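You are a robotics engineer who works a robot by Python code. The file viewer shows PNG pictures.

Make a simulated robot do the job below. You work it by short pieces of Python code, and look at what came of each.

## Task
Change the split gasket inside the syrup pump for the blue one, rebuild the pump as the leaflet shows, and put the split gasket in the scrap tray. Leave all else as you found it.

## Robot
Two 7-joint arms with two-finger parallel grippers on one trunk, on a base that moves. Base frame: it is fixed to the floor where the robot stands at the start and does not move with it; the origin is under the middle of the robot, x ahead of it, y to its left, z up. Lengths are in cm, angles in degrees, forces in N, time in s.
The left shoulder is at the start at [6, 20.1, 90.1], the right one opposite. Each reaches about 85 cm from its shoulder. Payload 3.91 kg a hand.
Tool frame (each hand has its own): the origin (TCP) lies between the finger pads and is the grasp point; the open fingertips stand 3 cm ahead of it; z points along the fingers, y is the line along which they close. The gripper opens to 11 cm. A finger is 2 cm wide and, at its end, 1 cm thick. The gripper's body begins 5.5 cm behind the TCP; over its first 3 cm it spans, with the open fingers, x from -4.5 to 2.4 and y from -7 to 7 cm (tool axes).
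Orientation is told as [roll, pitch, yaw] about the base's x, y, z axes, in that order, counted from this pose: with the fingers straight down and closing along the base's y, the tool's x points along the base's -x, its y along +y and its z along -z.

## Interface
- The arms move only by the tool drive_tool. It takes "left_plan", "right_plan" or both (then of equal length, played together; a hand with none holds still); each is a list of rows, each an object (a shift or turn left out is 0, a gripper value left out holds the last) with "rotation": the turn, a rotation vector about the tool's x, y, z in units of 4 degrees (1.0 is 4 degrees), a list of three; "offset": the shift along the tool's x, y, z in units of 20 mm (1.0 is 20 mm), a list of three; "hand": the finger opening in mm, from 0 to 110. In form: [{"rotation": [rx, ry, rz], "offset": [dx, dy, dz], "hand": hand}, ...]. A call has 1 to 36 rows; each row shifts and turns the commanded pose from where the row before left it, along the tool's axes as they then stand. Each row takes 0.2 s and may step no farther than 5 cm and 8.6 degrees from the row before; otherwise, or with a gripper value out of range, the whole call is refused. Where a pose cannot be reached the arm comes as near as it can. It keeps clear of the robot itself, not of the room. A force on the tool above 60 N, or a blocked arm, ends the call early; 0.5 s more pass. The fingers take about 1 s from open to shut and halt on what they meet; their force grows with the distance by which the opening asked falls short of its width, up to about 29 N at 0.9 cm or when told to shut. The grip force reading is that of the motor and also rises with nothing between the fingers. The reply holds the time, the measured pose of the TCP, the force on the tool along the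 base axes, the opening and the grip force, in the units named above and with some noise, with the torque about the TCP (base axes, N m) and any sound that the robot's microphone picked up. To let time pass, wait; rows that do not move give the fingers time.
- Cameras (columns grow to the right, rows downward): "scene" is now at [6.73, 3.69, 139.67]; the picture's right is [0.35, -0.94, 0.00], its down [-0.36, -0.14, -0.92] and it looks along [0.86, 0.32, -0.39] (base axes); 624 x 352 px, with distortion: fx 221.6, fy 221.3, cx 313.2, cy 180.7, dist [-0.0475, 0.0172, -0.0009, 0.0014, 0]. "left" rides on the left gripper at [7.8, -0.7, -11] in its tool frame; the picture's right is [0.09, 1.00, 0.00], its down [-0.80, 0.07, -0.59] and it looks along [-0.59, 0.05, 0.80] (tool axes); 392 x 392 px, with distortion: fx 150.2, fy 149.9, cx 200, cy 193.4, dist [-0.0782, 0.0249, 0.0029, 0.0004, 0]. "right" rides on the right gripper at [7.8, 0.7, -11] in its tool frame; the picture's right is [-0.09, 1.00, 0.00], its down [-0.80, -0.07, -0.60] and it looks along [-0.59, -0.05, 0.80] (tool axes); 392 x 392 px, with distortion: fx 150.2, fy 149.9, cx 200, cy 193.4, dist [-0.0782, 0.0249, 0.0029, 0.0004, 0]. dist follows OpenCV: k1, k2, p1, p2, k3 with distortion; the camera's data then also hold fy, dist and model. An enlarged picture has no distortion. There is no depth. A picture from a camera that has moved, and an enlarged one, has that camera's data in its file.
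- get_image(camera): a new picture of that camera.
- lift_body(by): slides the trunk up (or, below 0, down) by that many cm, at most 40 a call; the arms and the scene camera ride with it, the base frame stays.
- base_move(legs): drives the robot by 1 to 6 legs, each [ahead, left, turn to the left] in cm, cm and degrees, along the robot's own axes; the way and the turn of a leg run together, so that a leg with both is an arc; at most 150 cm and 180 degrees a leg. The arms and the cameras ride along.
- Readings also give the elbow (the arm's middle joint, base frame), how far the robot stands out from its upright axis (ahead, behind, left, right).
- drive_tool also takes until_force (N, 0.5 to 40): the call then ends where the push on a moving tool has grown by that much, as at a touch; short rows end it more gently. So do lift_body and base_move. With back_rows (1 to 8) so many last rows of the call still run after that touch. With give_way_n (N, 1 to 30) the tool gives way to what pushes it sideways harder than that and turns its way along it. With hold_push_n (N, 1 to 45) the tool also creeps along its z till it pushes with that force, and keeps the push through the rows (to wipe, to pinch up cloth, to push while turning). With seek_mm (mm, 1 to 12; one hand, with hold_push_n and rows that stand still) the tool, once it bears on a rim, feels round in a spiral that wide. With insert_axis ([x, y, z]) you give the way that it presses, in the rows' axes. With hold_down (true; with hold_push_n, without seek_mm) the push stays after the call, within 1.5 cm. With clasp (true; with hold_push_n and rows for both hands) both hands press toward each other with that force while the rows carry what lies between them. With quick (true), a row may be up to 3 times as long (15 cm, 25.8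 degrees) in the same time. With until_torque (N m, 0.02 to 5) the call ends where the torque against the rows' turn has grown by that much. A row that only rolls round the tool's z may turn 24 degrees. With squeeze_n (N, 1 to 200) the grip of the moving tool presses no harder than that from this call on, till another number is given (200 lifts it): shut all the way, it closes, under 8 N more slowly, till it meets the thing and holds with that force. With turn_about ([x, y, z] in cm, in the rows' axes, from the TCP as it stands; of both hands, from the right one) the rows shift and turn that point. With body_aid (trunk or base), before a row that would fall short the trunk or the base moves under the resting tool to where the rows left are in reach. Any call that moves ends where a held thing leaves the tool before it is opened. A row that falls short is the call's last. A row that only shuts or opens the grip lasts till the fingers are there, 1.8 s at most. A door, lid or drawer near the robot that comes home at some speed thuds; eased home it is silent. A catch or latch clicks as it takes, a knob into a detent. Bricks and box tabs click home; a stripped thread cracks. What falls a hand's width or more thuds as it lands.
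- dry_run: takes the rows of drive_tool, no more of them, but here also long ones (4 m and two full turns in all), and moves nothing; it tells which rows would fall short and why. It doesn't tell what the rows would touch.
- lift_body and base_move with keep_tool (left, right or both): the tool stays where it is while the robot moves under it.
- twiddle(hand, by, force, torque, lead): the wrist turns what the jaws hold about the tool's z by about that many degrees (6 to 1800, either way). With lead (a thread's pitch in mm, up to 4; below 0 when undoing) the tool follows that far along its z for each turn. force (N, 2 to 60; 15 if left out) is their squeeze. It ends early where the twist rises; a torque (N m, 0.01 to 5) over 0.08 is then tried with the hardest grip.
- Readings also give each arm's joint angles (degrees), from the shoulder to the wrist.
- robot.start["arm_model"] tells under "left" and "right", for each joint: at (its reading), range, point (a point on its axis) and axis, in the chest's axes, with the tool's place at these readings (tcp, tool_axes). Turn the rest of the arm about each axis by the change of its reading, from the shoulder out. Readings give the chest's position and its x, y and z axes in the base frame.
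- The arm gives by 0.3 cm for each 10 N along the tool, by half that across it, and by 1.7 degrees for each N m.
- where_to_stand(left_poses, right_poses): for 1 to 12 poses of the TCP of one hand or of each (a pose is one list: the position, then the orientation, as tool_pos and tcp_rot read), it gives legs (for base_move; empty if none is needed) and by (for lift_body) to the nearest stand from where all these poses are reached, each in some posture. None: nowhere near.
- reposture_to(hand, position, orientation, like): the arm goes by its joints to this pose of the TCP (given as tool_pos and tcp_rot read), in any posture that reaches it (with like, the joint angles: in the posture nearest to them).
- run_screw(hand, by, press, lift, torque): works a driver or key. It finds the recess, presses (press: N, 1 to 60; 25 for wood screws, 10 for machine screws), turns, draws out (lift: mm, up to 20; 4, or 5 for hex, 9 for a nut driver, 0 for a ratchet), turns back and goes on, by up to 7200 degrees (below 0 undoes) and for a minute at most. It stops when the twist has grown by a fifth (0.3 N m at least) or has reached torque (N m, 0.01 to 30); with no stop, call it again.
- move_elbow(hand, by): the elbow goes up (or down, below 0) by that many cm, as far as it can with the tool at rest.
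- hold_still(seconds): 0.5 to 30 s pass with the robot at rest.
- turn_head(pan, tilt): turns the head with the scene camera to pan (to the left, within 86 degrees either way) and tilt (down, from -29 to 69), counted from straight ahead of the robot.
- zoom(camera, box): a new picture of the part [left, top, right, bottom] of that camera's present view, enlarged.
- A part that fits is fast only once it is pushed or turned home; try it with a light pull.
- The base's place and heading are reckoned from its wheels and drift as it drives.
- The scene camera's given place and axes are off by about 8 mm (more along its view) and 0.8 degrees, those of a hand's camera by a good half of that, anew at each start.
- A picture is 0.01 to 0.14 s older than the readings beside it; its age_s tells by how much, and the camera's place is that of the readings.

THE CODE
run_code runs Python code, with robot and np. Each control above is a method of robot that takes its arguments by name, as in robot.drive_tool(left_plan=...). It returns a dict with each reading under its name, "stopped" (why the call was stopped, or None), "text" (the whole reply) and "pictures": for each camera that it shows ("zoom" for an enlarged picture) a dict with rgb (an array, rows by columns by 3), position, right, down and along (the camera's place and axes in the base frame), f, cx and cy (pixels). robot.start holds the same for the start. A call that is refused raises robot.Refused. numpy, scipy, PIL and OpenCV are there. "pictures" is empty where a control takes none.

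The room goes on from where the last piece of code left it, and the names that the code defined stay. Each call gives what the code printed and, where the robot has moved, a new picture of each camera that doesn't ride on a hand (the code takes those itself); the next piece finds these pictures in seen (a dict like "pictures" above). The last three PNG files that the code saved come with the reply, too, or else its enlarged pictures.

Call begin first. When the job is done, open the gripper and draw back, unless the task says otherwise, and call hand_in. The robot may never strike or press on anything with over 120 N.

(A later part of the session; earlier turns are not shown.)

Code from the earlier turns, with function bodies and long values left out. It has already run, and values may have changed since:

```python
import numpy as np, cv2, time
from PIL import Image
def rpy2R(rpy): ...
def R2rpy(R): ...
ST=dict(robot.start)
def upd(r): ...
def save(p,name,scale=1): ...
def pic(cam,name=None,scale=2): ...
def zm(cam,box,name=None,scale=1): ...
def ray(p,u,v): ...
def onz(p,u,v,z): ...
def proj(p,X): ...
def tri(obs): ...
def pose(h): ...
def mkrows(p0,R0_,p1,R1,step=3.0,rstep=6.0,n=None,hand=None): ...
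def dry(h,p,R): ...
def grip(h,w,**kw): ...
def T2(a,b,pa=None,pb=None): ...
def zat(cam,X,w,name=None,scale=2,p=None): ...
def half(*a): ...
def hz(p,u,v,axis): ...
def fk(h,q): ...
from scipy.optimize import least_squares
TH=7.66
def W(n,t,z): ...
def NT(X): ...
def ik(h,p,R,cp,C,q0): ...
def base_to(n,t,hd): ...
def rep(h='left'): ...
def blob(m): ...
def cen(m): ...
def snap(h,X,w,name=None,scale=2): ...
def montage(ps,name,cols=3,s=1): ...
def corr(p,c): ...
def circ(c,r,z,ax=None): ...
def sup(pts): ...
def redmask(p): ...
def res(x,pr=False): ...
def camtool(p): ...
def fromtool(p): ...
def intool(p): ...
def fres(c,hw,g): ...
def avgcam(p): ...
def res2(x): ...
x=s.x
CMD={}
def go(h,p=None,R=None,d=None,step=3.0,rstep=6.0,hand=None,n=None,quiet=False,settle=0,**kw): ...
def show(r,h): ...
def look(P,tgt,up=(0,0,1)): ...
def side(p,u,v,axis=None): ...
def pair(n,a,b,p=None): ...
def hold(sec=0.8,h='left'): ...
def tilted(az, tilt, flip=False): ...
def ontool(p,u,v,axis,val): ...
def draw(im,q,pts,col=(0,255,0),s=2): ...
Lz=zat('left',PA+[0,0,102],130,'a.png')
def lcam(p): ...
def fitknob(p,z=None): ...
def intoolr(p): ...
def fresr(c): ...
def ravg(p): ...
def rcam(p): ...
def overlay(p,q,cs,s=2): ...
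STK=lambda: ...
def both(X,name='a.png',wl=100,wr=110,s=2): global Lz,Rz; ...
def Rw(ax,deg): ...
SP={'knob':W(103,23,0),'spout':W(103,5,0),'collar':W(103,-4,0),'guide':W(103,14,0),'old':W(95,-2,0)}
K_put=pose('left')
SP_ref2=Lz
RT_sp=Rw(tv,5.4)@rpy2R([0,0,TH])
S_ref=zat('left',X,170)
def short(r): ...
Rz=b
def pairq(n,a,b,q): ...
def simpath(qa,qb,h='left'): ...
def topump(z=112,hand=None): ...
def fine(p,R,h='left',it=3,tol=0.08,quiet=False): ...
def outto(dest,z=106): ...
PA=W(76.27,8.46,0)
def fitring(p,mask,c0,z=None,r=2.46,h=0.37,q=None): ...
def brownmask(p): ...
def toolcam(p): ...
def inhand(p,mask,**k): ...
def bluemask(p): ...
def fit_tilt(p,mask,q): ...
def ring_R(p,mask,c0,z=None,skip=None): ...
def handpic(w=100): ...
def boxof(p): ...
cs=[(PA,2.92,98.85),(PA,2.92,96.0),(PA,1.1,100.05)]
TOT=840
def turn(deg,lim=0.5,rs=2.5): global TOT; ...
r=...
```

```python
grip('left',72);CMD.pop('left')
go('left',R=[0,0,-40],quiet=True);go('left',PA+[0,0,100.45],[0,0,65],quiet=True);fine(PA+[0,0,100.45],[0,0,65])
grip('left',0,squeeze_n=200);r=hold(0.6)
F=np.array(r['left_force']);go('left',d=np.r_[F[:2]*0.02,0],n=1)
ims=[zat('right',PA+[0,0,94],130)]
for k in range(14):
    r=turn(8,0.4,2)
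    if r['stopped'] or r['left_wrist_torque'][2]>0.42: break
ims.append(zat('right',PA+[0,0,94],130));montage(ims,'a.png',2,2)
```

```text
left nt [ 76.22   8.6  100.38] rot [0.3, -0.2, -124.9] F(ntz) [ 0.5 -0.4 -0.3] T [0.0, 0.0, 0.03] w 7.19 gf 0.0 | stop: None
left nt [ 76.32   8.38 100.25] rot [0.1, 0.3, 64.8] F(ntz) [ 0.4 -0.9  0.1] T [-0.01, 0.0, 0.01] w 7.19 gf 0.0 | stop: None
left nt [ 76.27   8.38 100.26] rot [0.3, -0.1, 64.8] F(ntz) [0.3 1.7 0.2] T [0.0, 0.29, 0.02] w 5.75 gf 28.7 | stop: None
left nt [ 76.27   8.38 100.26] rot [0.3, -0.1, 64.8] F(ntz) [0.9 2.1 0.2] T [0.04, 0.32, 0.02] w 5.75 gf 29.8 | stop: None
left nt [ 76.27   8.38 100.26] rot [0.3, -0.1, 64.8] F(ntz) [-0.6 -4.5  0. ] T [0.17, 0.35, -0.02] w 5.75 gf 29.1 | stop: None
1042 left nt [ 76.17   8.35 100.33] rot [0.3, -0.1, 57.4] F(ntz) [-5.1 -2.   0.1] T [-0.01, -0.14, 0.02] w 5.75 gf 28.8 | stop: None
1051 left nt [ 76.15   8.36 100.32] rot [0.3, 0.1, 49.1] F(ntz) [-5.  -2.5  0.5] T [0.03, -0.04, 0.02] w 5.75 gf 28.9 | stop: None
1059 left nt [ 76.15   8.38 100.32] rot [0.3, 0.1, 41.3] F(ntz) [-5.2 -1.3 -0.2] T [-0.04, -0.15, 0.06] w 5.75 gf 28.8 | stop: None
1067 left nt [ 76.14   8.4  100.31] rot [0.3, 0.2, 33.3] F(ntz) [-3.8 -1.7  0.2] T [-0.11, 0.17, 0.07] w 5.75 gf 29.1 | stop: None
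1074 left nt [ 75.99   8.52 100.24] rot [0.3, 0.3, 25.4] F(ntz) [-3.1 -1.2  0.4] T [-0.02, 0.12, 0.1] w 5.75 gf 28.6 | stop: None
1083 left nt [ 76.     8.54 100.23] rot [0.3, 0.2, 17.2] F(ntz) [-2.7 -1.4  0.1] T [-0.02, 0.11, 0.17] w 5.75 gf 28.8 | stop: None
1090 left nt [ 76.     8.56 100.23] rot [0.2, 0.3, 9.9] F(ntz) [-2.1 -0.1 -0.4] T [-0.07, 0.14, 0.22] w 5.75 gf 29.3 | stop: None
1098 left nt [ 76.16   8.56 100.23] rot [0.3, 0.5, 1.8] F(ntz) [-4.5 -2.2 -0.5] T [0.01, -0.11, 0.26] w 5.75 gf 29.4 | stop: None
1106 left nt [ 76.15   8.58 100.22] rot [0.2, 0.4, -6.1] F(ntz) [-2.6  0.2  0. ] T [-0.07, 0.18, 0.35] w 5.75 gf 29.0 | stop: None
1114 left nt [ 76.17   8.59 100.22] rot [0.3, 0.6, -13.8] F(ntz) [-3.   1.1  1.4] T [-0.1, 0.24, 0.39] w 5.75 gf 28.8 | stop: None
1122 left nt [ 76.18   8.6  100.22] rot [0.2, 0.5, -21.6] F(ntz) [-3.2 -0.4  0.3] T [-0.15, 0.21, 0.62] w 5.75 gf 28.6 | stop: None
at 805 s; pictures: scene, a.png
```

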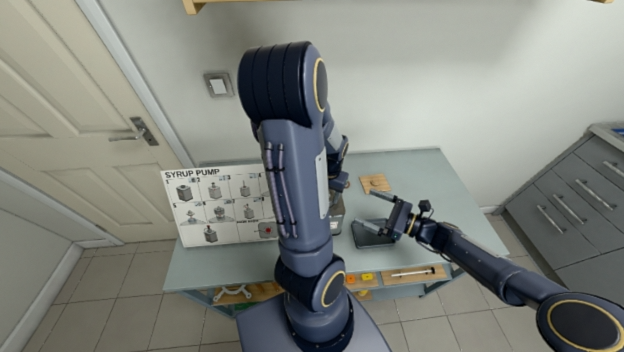

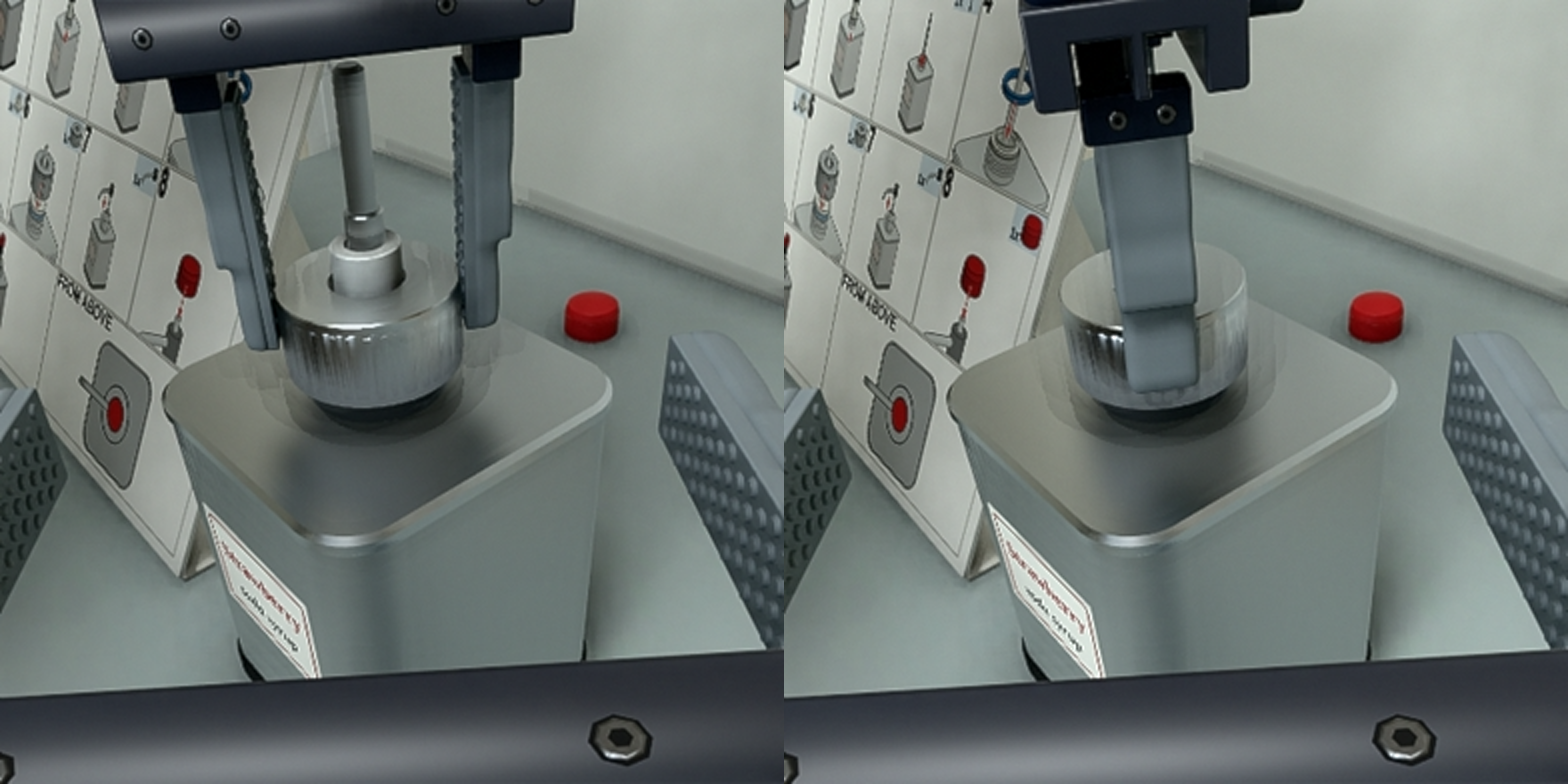

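```python
a=zat('right',PA+[0,0,94],130)
turn(3,0.3,1);hold(0.6)
b=zat('right',PA+[0,0,94],130)
grip('left',72);CMD.pop('left')
go('left',PA+[0,0,110],[0,0,TH],step=1.2,settle=2)
both(PA+[0,0,98],'b.png',130,70)
montage([a,b],'a.png',2,2)
cs=[(PA,2.92,98.85),(PA,2.92,96.0),(PA,1.1,100.05),(PA,0.48,105)]
Image.fromarray(np.hstack([overlay(Lz,lcam(Lz),cs),overlay(Rz,rcam(Rz),cs)])).save('b.png')
```

```text
1125 left nt [ 76.2    8.6  100.21] rot [0.2, 0.5, -25.1] F(ntz) [-1.2  3.9  0.6] T [0.06, 0.01, 0.43] w 5.75 gf 28.9 | stop: None
left nt [ 76.2    8.6  100.21] rot [0.3, 0.5, -25.5] F(ntz) [1.  3.6 1.1] T [-0.1, 0.1, 0.28] w 5.75 gf 28.5 | stop: None
left nt [ 76.21   8.57 100.23] rot [0.2, 0.6, -25.6] F(ntz) [-0.5  0.2 -0.1] T [0.02, 0.01, -0.01] w 7.17 gf 0.0 | stop: None
left nt [ 76.4    8.23 110.11] rot [0.2, -0.5, 7.3] F(ntz) [ 0.6 -0.1  0.2] T [-0.02, 0.0, 0.02] w 7.17 gf 0.1 | stop: None
at 811 s; pictures: scene, a.png, b.png
```

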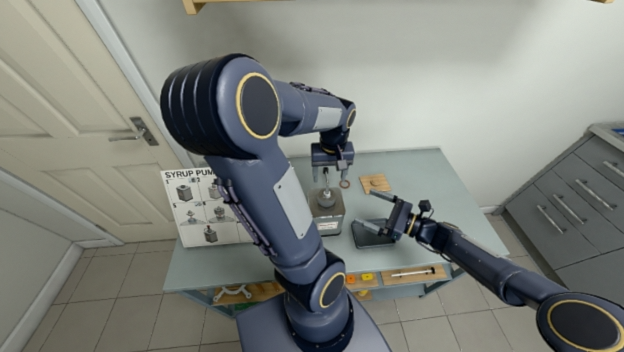

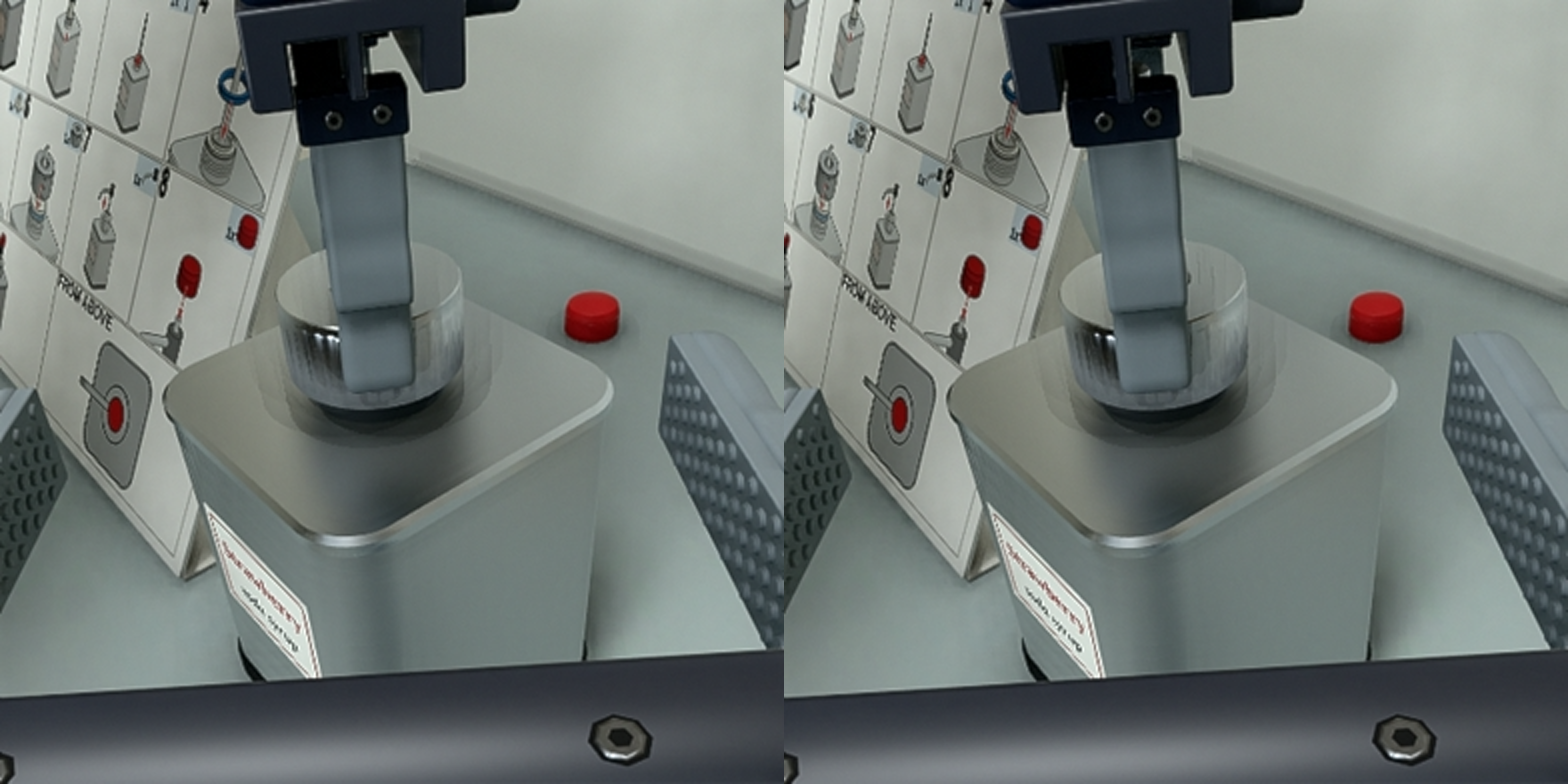

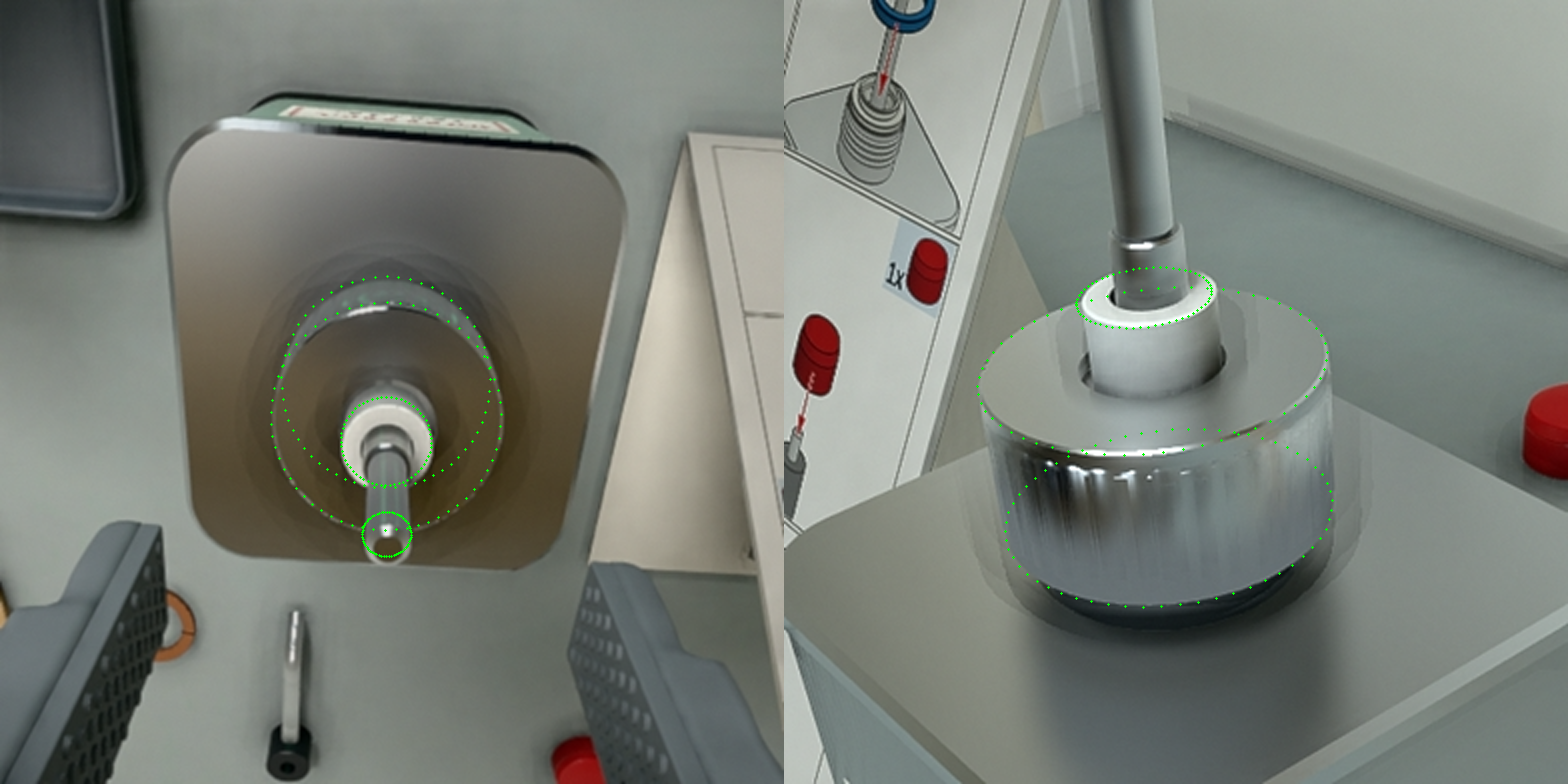

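```python
go('left',PA+[0,0,100.3],[0,0,65],step=1.0,quiet=True);fine(PA+[0,0,100.3],[0,0,65])
grip('left',0,squeeze_n=200);hold(0.6)
def cansig():
    p=zm('right',CB);return cv2.cvtColor(p['rgb'],cv2.COLOR_RGB2GRAY).astype(np.float32)
uv=proj(pic('right'),PA+W(-6,-2,89))[0];CB=[uv[0]-25,uv[1]-25,uv[0]+25,uv[1]+25]
s0=cansig();win=cv2.createHanningWindow((392,392),cv2.CV_32F);hi=0
for k in range(7):
    r=turn(3,0.8,1);sh=cv2.phaseCorrelate(s0.copy(),cansig(),win)[0];print('   can shift px',np.round(sh,1))
    if r['left_wrist_torque'][2]>0.62: hi+=1
    if r['stopped'] or hi>=2 or r['left_wrist_torque'][2]>0.8 or abs(sh[0])>4: break
a=zat('right',PA+[0,0,94],130,'a.png')
```

```text
left nt [ 76.32   8.67 100.29] rot [-0.1, 0.2, 64.7] F(ntz) [-0.6 -0.3  0.2] T [0.01, 0.02, 0.0] w 7.17 gf 0.1 | stop: None
left nt [ 76.27   8.45 100.25] rot [0.1, 0.2, 65.1] F(ntz) [-2.2 -1.9  0.9] T [-0.1, -0.06, 0.01] w 5.79 gf 29.0 | stop: None
left nt [ 76.27   8.45 100.25] rot [0.1, 0.2, 65.1] F(ntz) [-2.2 -2.3 -0.1] T [-0.1, -0.11, 0.0] w 5.79 gf 29.2 | stop: None
1127 left nt [ 76.29   8.49 100.25] rot [0.1, 0.2, 63.2] F(ntz) [-1.2 -5.6 -0.3] T [0.02, 0.18, 0.47] w 5.79 gf 29.1 | stop: None
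   can shift px [-0.5  0.4]
1129 left nt [ 76.28   8.53 100.43] rot [-0.1, 0.2, 60.7] F(ntz) [-2.9 -3.1 -0.2] T [0.0, 0.02, 0.67] w 5.79 gf 28.7 | stop: None
   can shift px [-1.9 -0.5]
1132 left nt [ 76.28   8.54 100.43] rot [0.0, 0.3, 57.6] F(ntz) [-1.7 -0.9  0.2] T [-0.03, -0.03, 0.69] w 5.79 gf 29.0 | stop: None
   can shift px [-1.8  0.1]
at 820 s; pictures: scene, a.png
```

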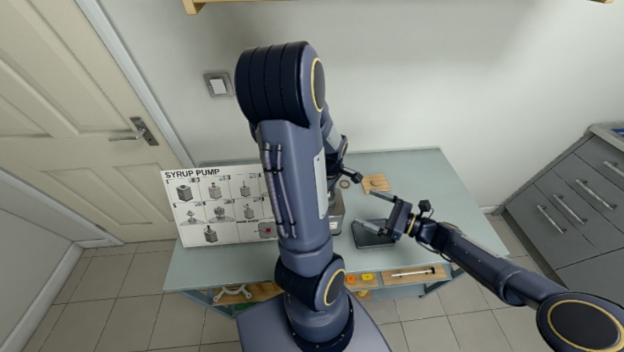

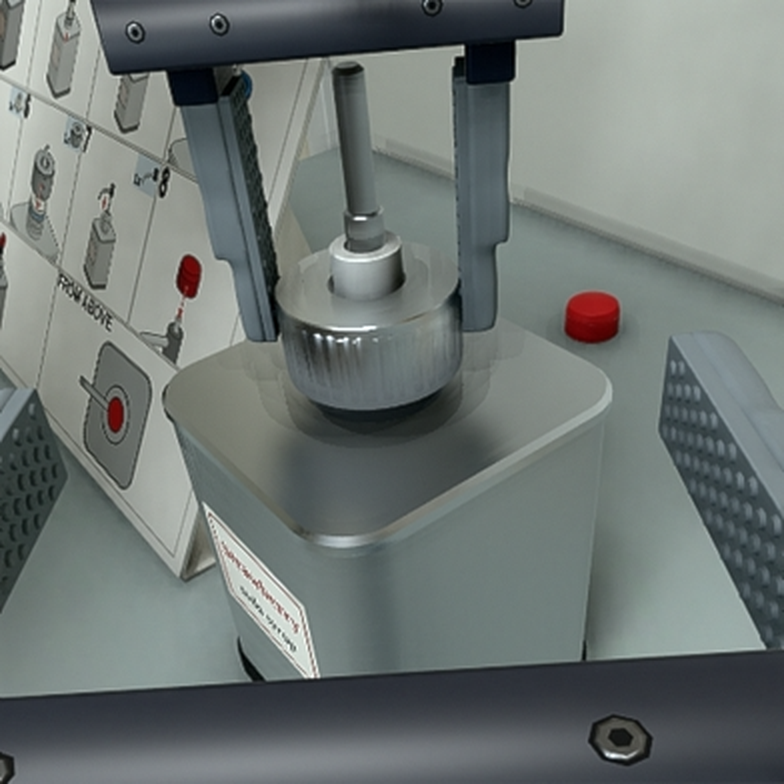

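```python
grip('left',72);CMD.pop('left')
go('left',PA+[0,0,110],[0,0,TH],step=1.2,settle=2)
both(PA+[0,0,102],'b.png',130,70);PRE_L,PRE_R=Lz,Rz
outto(SP['spout'])
T,RT=S_ref['tool']
go('left',T-RT[:,2]*5,RT_sp,step=2,hand=45)
go('left',T-RT[:,2]*0.3,RT_sp,step=0.8,until_force=4)
fine(W(103.05,5.04,83.37),RT_sp)
a=zat('left',SP['spout']+W(-4,0,81),170)
grip('left',0,squeeze_n=20)
go('left',d=[0,0,3],step=0.6)
p=zat('left',pose('left')[0]+[0,0,-2],100);p['tool']=pose('left')
cs=[([0,0],1.28,-0.72),([0,0],1.28,-3.32),([0,0],0.52,-0.72)]
Image.fromarray(np.hstack([overlay(p,toolcam(p),cs),overlay(SP_ref2,toolcam(SP_ref2),cs)])).save('a.png')
montage([a,S_ref],'b.png',2,1.5)
```

```text
left nt [ 76.32   8.54 100.45] rot [0.2, 0.3, 56.1] F(ntz) [0.4 0.2 0.2] T [0.02, -0.02, 0.02] w 7.14 gf 0.0 | stop: None
left nt [ 76.16   8.49 109.9 ] rot [-0.3, -0.4, 7.7] F(ntz) [ 0.5 -0.3 -0.3] T [0.03, 0.02, -0.03] w 7.14 gf 0.1 | stop: None
[9.1910e+01 7.0000e-02 1.1199e+02] [0.0, 0.0, 7.6] [31.5, 17.8, -15.5, 76.9, -9.7, 71.4, 26.1] elb [ 65.12  13.33 142.58] chest [ 26.28  14.77 114.11]
[102.83   5.08 105.99] [0.0, -0.1, 7.6] [47.0, 35.7, -15.7, 53.3, -1.4, 74.5, 11.6] elb [ 72.96  11.04 135.12] chest [ 26.28  14.78 114.11]
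left nt [103.76   4.99  88.22] rot [0.3, 5.2, 7.5] F(ntz) [0.1 0.2 0.4] T [0.0, -0.01, -0.01] w 4.47 gf 0.0 | stop: None
left nt [103.2    4.92  83.57] rot [0.3, 5.2, 7.5] F(ntz) [-0.2 -0.9  0.2] T [-0.01, -0.01, 0.03] w 4.47 gf 0.2 | stop: None
left nt [103.11   4.85  83.31] rot [0.0, 5.4, 7.4] F(ntz) [-0.1  0.6  0.2] T [0.04, -0.02, 0.03] w 4.47 gf 0.1 | stop: None
left nt [103.15   4.86  83.33] rot [0.0, 5.8, 7.5] F(ntz) [ 0.3 -0.8  1.3] T [-0.04, 0.0, -0.03] w 2.44 gf 19.5 | stop: None
left nt [103.02   4.91  86.34] rot [0.0, 5.8, 7.5] F(ntz) [-0.  -0.2 -0.6] T [-0.06, 0.02, -0.03] w 2.44 gf 19.0 | stop: None
at 840 s; pictures: scene, a.png, b.png
```

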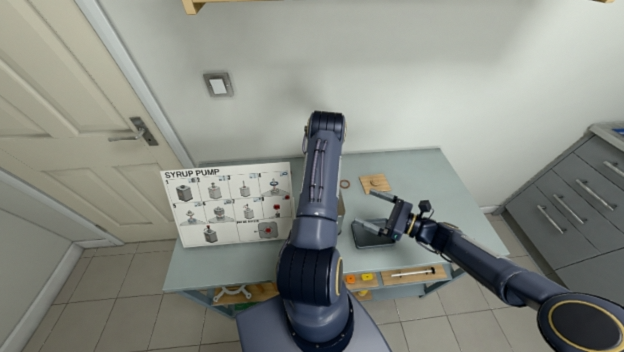

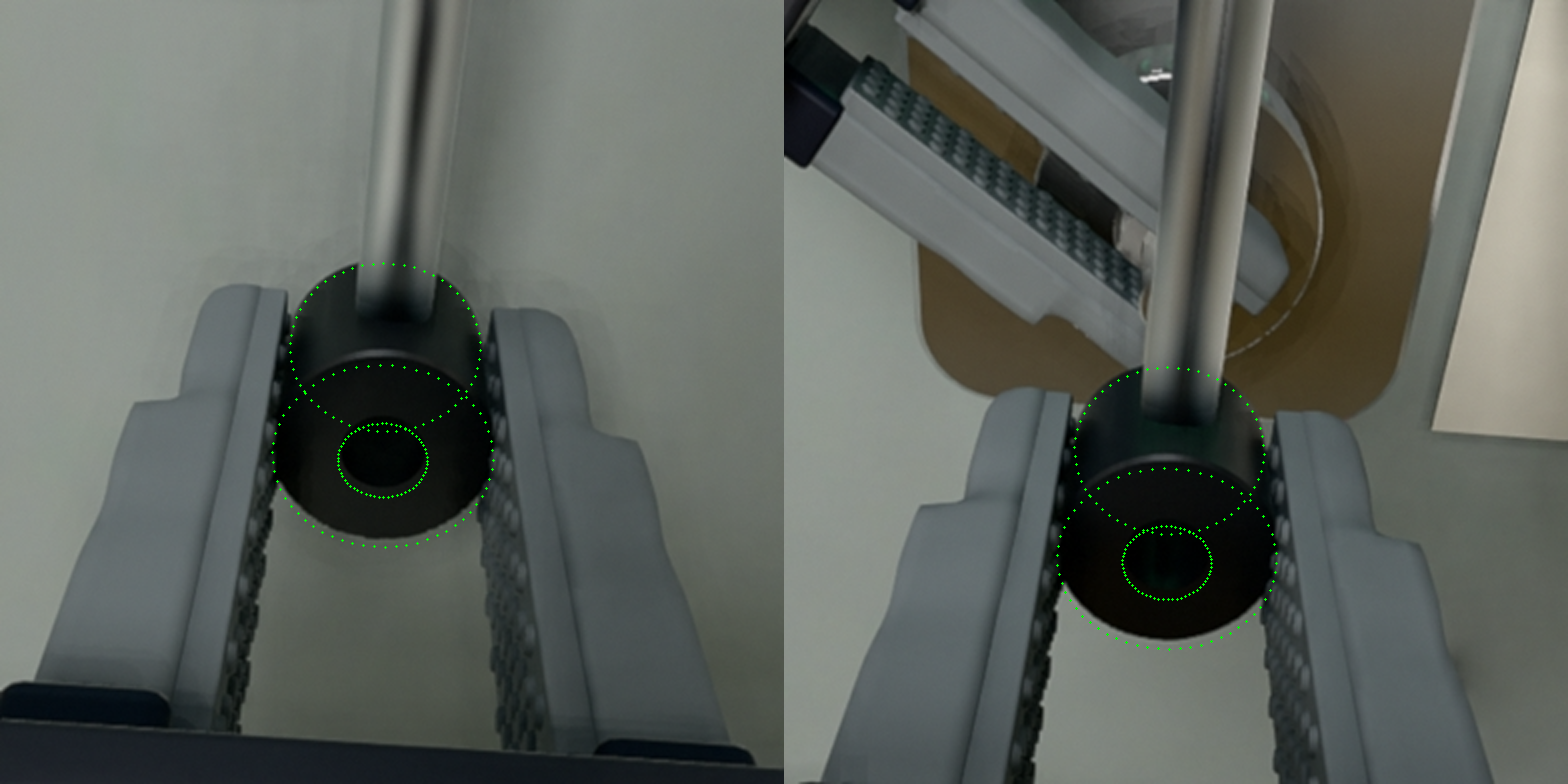

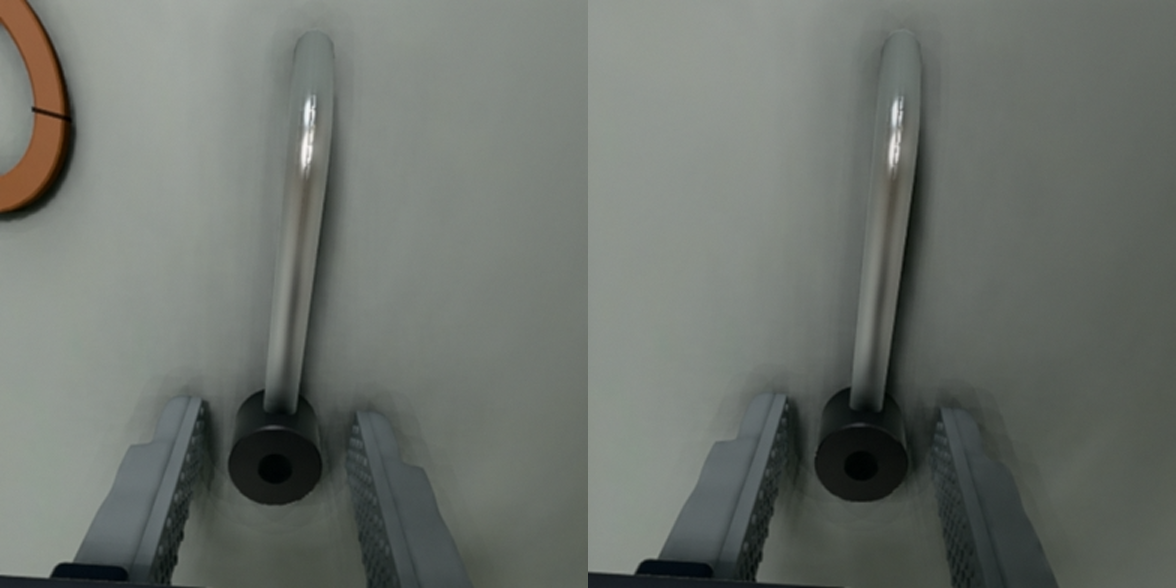

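```python
go('left',CMD['left'][0]+[0,0,6],[0,0,TH],quiet=True)
topump(112)
YS=TH+1.1
PR=PA+W(0.1,0,0)
go('left',PR+[0,0,109.2],[0,0,YS],step=0.7,quiet=True)
fine(PR+[0,0,108.95],[0,0,YS])
both(PA+[0,0,105.5],'a.png',100,50)
t,R=pose('left');cs=[(PR,1.28,t[2]-0.8),(PR,1.28,t[2]-3.35),(PR,0.48,105.0)]
Image.fromarray(np.hstack([overlay(Lz,lcam(Lz),cs),overlay(Rz,rcam(Rz),cs)])).save('a.png')
cs=[(PR,0.48,105.0),(PR,0.3,105.2),(PA,2.92,98.85)]
Image.fromarray(np.hstack([overlay(PRE_L,lcam(PRE_L),cs),overlay(PRE_R,rcam(PRE_R),cs)])).save('b.png')
```

```text
left nt [ 76.16   8.51 111.75] rot [0.1, -0.1, 7.9] F(ntz) [ 0.6 -0.3 -0.2] T [0.02, -0.02, -0.03] w 2.44 gf 19.7 | stop: None
[ 76.16   8.51 111.75] [0.1, -0.1, 7.9] [27.2, -11.1, -15.0, 114.7, -19.8, 63.3, 35.1] elb [ 52.82  24.34 146.46] chest [ 26.24  14.79 114.2 ]
left nt [ 76.26   8.48 108.99] rot [0.2, 0.0, 8.5] F(ntz) [-0.5 -0.   0.1] T [-0.01, -0.03, -0.02] w 2.44 gf 19.1 | stop: None
at 849 s; pictures: scene, a.png, b.png
```

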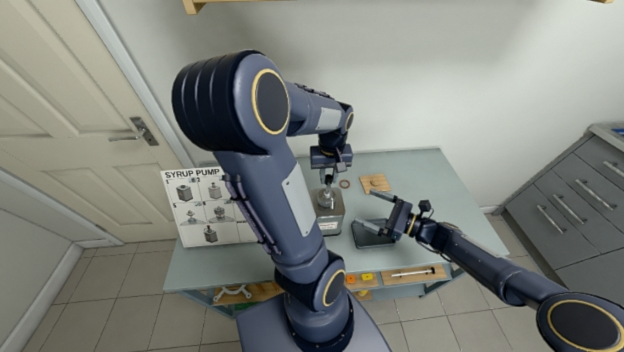

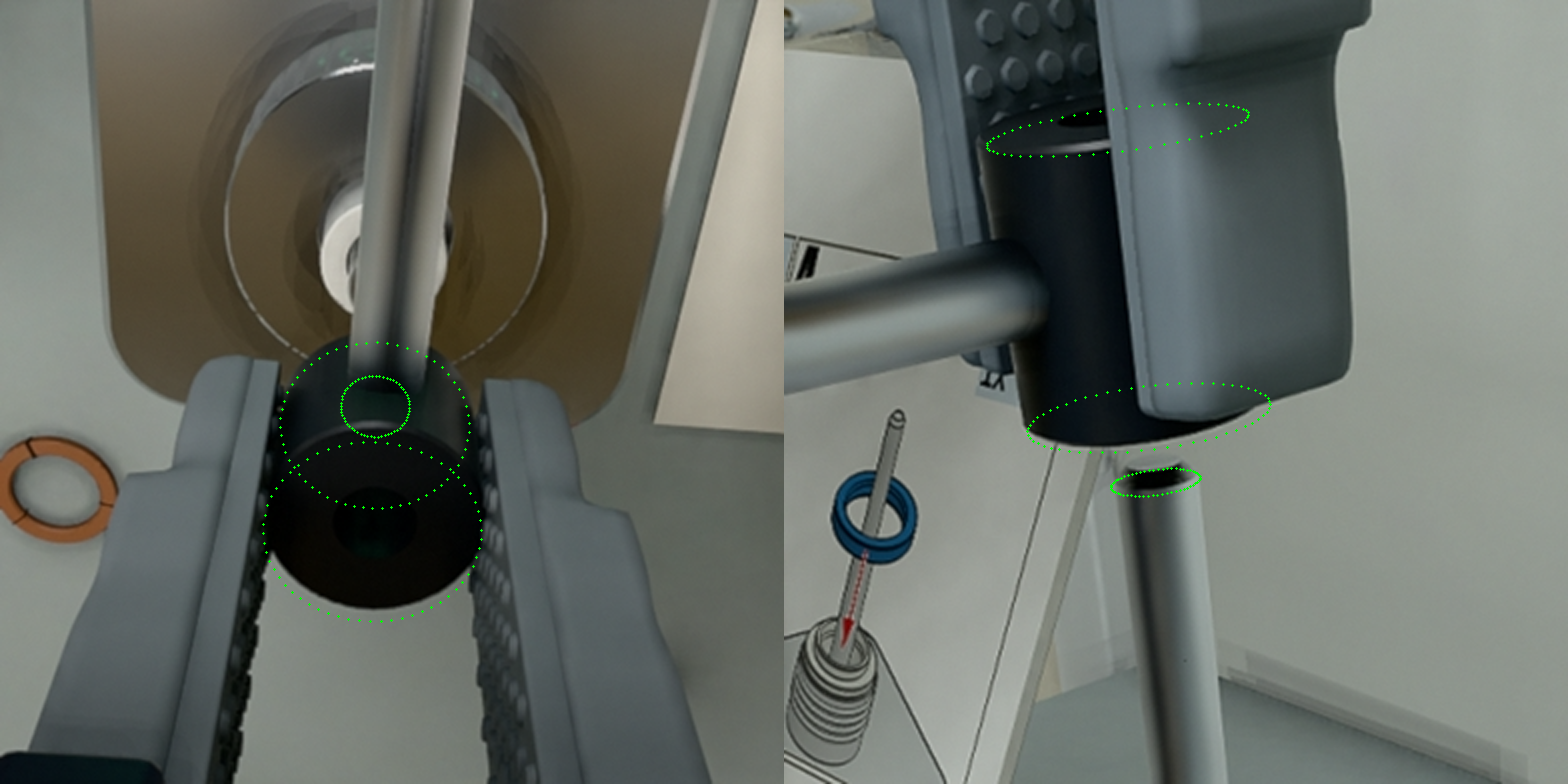

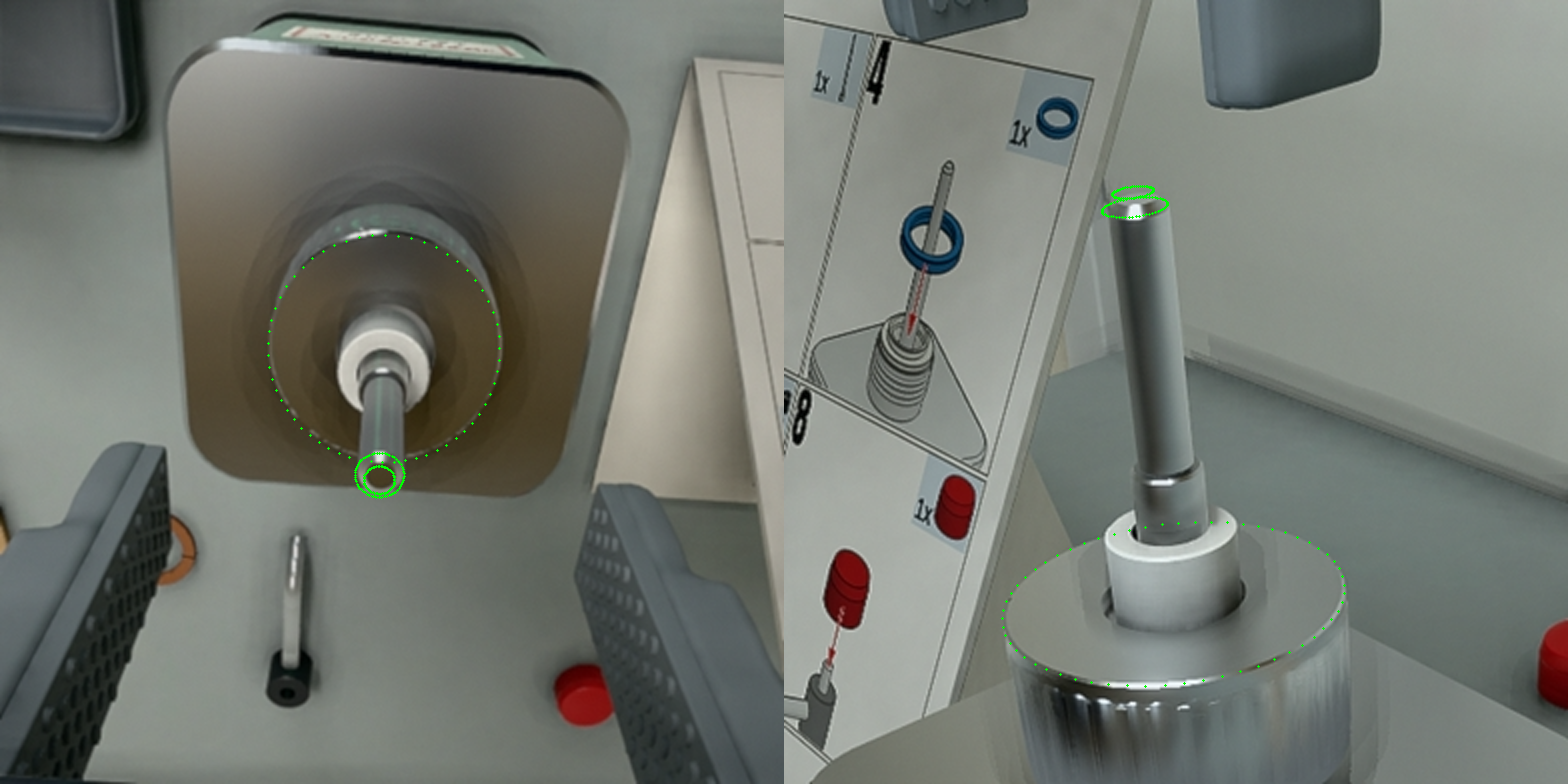

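```python
go('left',d=W(0.13,-0.02,-0.1),n=1,settle=2)
a=zat('right',PA+[0,0,105.5],50)
go('left',d=[0,0,-1.2],step=0.06,until_force=3);hold(0.6)
b=zat('right',PA+[0,0,105.5],50);montage([a,b],'a.png',2,2)
```

```text
left nt [ 76.37   8.45 108.8 ] rot [0.2, 0.1, 8.5] F(ntz) [0.2 0.2 0.2] T [0.02, 0.0, -0.03] w 2.44 gf 18.6 | stop: None
left nt [ 76.6    8.4  107.64] rot [0.2, 0.1, 8.4] F(ntz) [-1.1 -0.2  0.3] T [0.02, 0.03, 0.01] w 2.44 gf 19.7 | stop: None
left nt [ 76.61   8.41 107.64] rot [0.2, 0.1, 8.4] F(ntz) [-0.8 -0.3 -1. ] T [0.02, 0.0, 0.0] w 2.44 gf 18.8 | stop: None
at 855 s; pictures: scene, a.png
```

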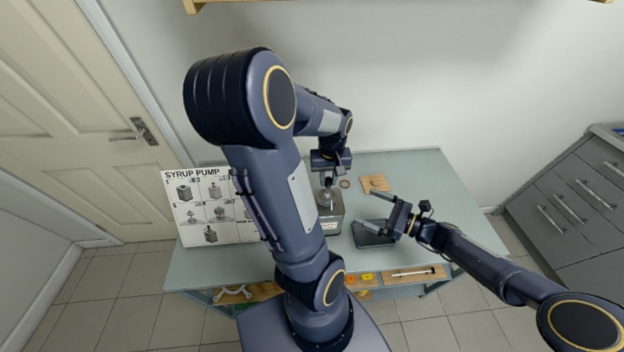

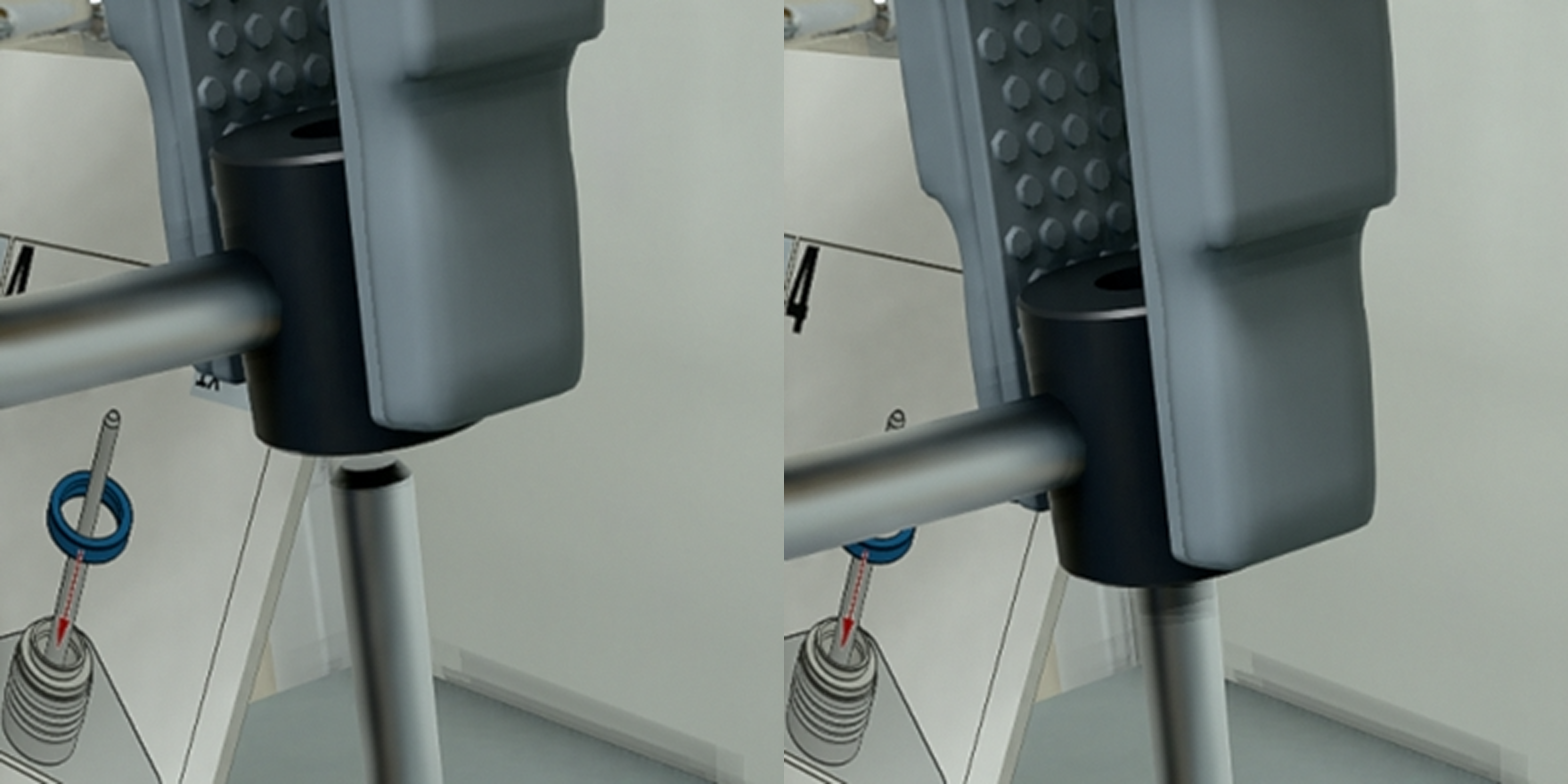

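```python
go('left',d=W(-0.08,0,0),n=1)
go('left',d=[0,0,-3.5],step=0.12,until_force=4);hold(0.6)
both(PA+W(-2,0,100),'a.png',210,80)
cs=[(PR,1.28,101.2),(PR,1.28,103.8)]
Image.fromarray(np.hstack([overlay(Lz,lcam(Lz),cs),overlay(Rz,rcam(Rz),cs)])).save('a.png')
```

```text
left nt [ 76.44   8.34 107.67] rot [0.2, 0.0, 8.5] F(ntz) [ 0.7  0.  -0.2] T [0.02, -0.05, -0.01] w 2.44 gf 18.9 | stop: None
left nt [ 76.44   8.45 104.46] rot [0.2, 0.1, 8.5] F(ntz) [0.6 0.9 0.3] T [-0.01, 0.02, -0.01] w 2.44 gf 18.8 | stop: stopped in row 29 (left hand): the force on the tool changed by as much as was asked; the commanded pose now lies on the row's line, as far along as the tool got
left nt [ 76.55   8.49 104.31] rot [0.2, 0.0, 8.5] F(ntz) [-0.2  0.7  0.1] T [0.0, -0.01, 0.0] w 2.44 gf 19.7 | stop: None
at 862 s; pictures: scene, a.png
```

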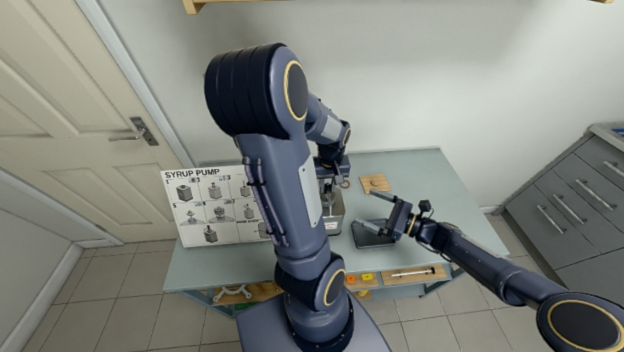

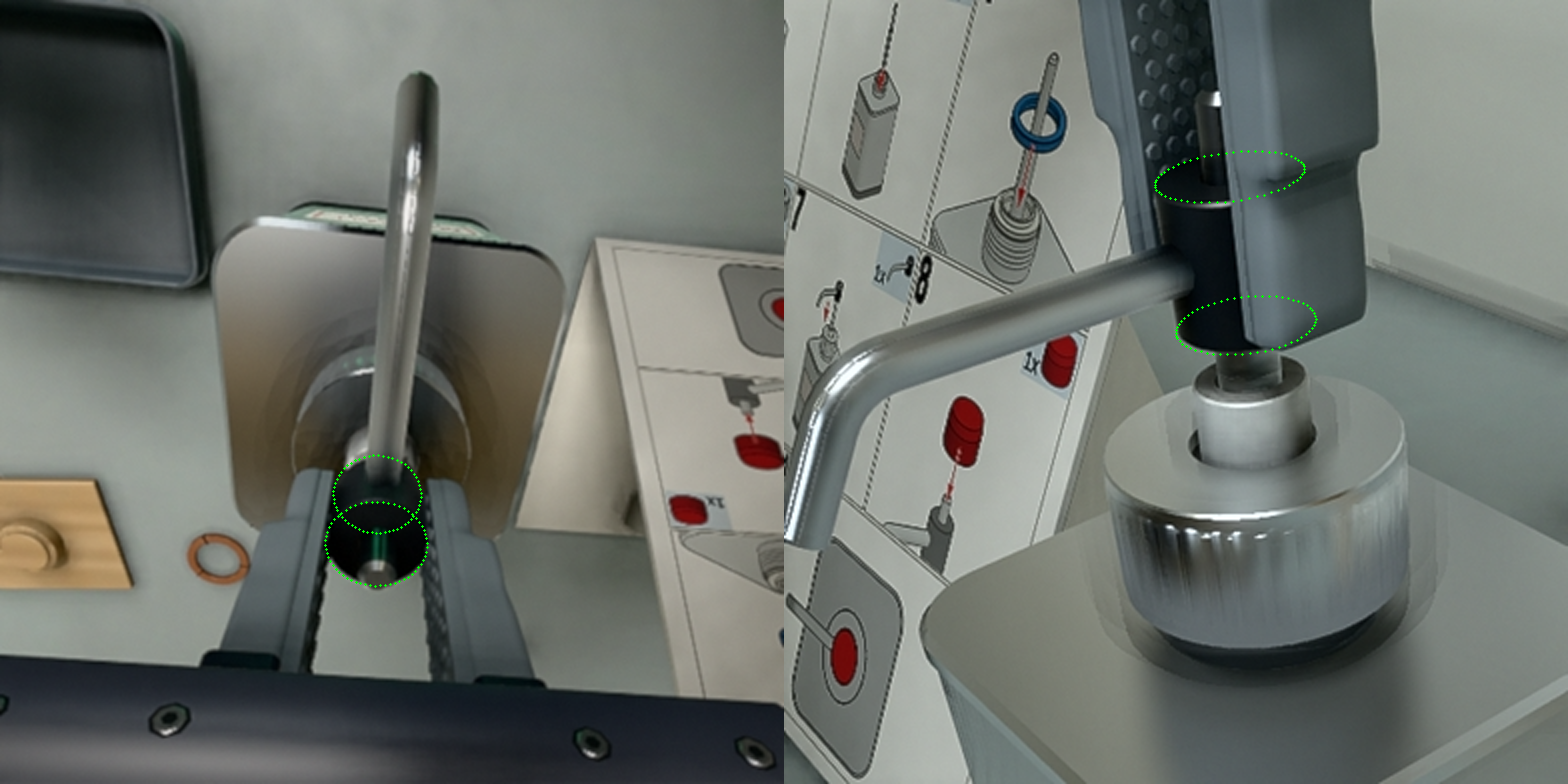

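```python
q=lcam(Lz);a=NT(onz(q,275/2,218/2,95.05));b=NT(onz(q,515/2,242/2,95.05));print('front edge',a,b,np.degrees(np.arctan2(-(b-a)[0],(b-a)[1])))
a=NT(onz(q,412/2,190/2,102.4));b=NT(onz(q,387/2,460/2,102.5));print('spout',a,b,np.degrees(np.arctan2((b-a)[1],(b-a)[0])))
grip('left',45)
go('left',PA+[0,0,111],[0,0,TH],step=1.0,settle=2)
both(PA+[0,0,103],'a.png',100,70);PRE_L,PRE_R=Lz,Rz
cs=[(PR,0.48,105.0),(PR,1.28,103.75),(PA,2.92,98.85)]
Image.fromarray(np.hstack([overlay(PRE_L,lcam(PRE_L),cs),overlay(PRE_R,rcam(PRE_R),cs)])).save('a.png')
outto(SP['knob']-W(0,10,0),112)
go('left',SP['knob']+[0,0,100],[0,0,TH],hand=55,quiet=True)
go('left',SP['knob']+[0,0,89],[0,0,TH],step=2,settle=2);rep()
p=zat('left',SP['knob']+[0,0,81],80);p['tool']=pose('left')
def fitknob(p,c0,z=None,q=None):
    s_=sup(blob(redmask(p)))+0.5;q=q or lcam(p)
    def f(v):
        zz=v[2] if z is None else z
        return sup(proj(q,np.vstack([circ(v,x[8],zz),circ(v,x[8],zz+x[10]*0.6),circ(v,x[11],zz+x[10])])))-s_
    v=least_squares(f,np.array(c0,float)).x;return v,round(float(np.abs(f(v)).max()),1)
v,e=fitknob(p,SP['knob']+[0,0,80.2],80.19);print(NT(v),e,NT(fitknob(p,SP['knob']+[0,0,80.2])[0]),NT(K_put[0]))
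```

```text
front edge [70.25  4.59 95.05] [70.07 12.26 95.05] 1.3443738721907228
spout [ 69.03   8.43 102.4 ] [ 74.62   8.57 102.5 ] 1.4346570038426227
left nt [ 76.59   8.44 104.31] rot [0.2, 0.1, 8.5] F(ntz) [-0.7 -0.5  0.5] T [0.0, 0.0, -0.04] w 4.44 gf 0.0 | stop: None
left nt [ 76.35   8.41 111.  ] rot [-0.3, 0.2, 7.9] F(ntz) [ 0.3  0.2 -0.6] T [0.04, -0.03, -0.01] w 4.44 gf 0.1 | stop: None
[9.2010e+01 1.0000e-01 1.1193e+02] [-0.1, 0.0, 7.5] [33.7, 17.9, -12.8, 76.7, -10.5, 71.4, 26.6] elb [ 65.1   13.46 142.38] chest [ 26.22  14.78 114.16]
[102.76  13.07 111.98] [-0.2, -0.2, 7.5] [54.8, 29.3, -15.3, 51.2, -0.1, 81.5, 2.9] elb [ 71.59  14.75 137.19] chest [ 26.24  14.79 114.16]
left nt [102.87  23.01  89.07] rot [-0.2, -0.1, 7.8] F(ntz) [ 0.8 -0.3 -0.8] T [-0.05, -0.01, 0.01] w 5.44 gf 0.1 | stop: None
[102.87  23.01  89.07] [-0.2, -0.1, 7.8] [70.1, 46.9, -13.6, 59.8, 7.2, 54.3, -10.7] elb [ 77.66  18.5  128.02] chest [ 26.25  14.82 114.16]
[102.73  22.87  80.2 ] 2.5 [102.58  22.87  80.57] [103.    22.96  83.19]
at 875 s; pictures: scene, a.png
```

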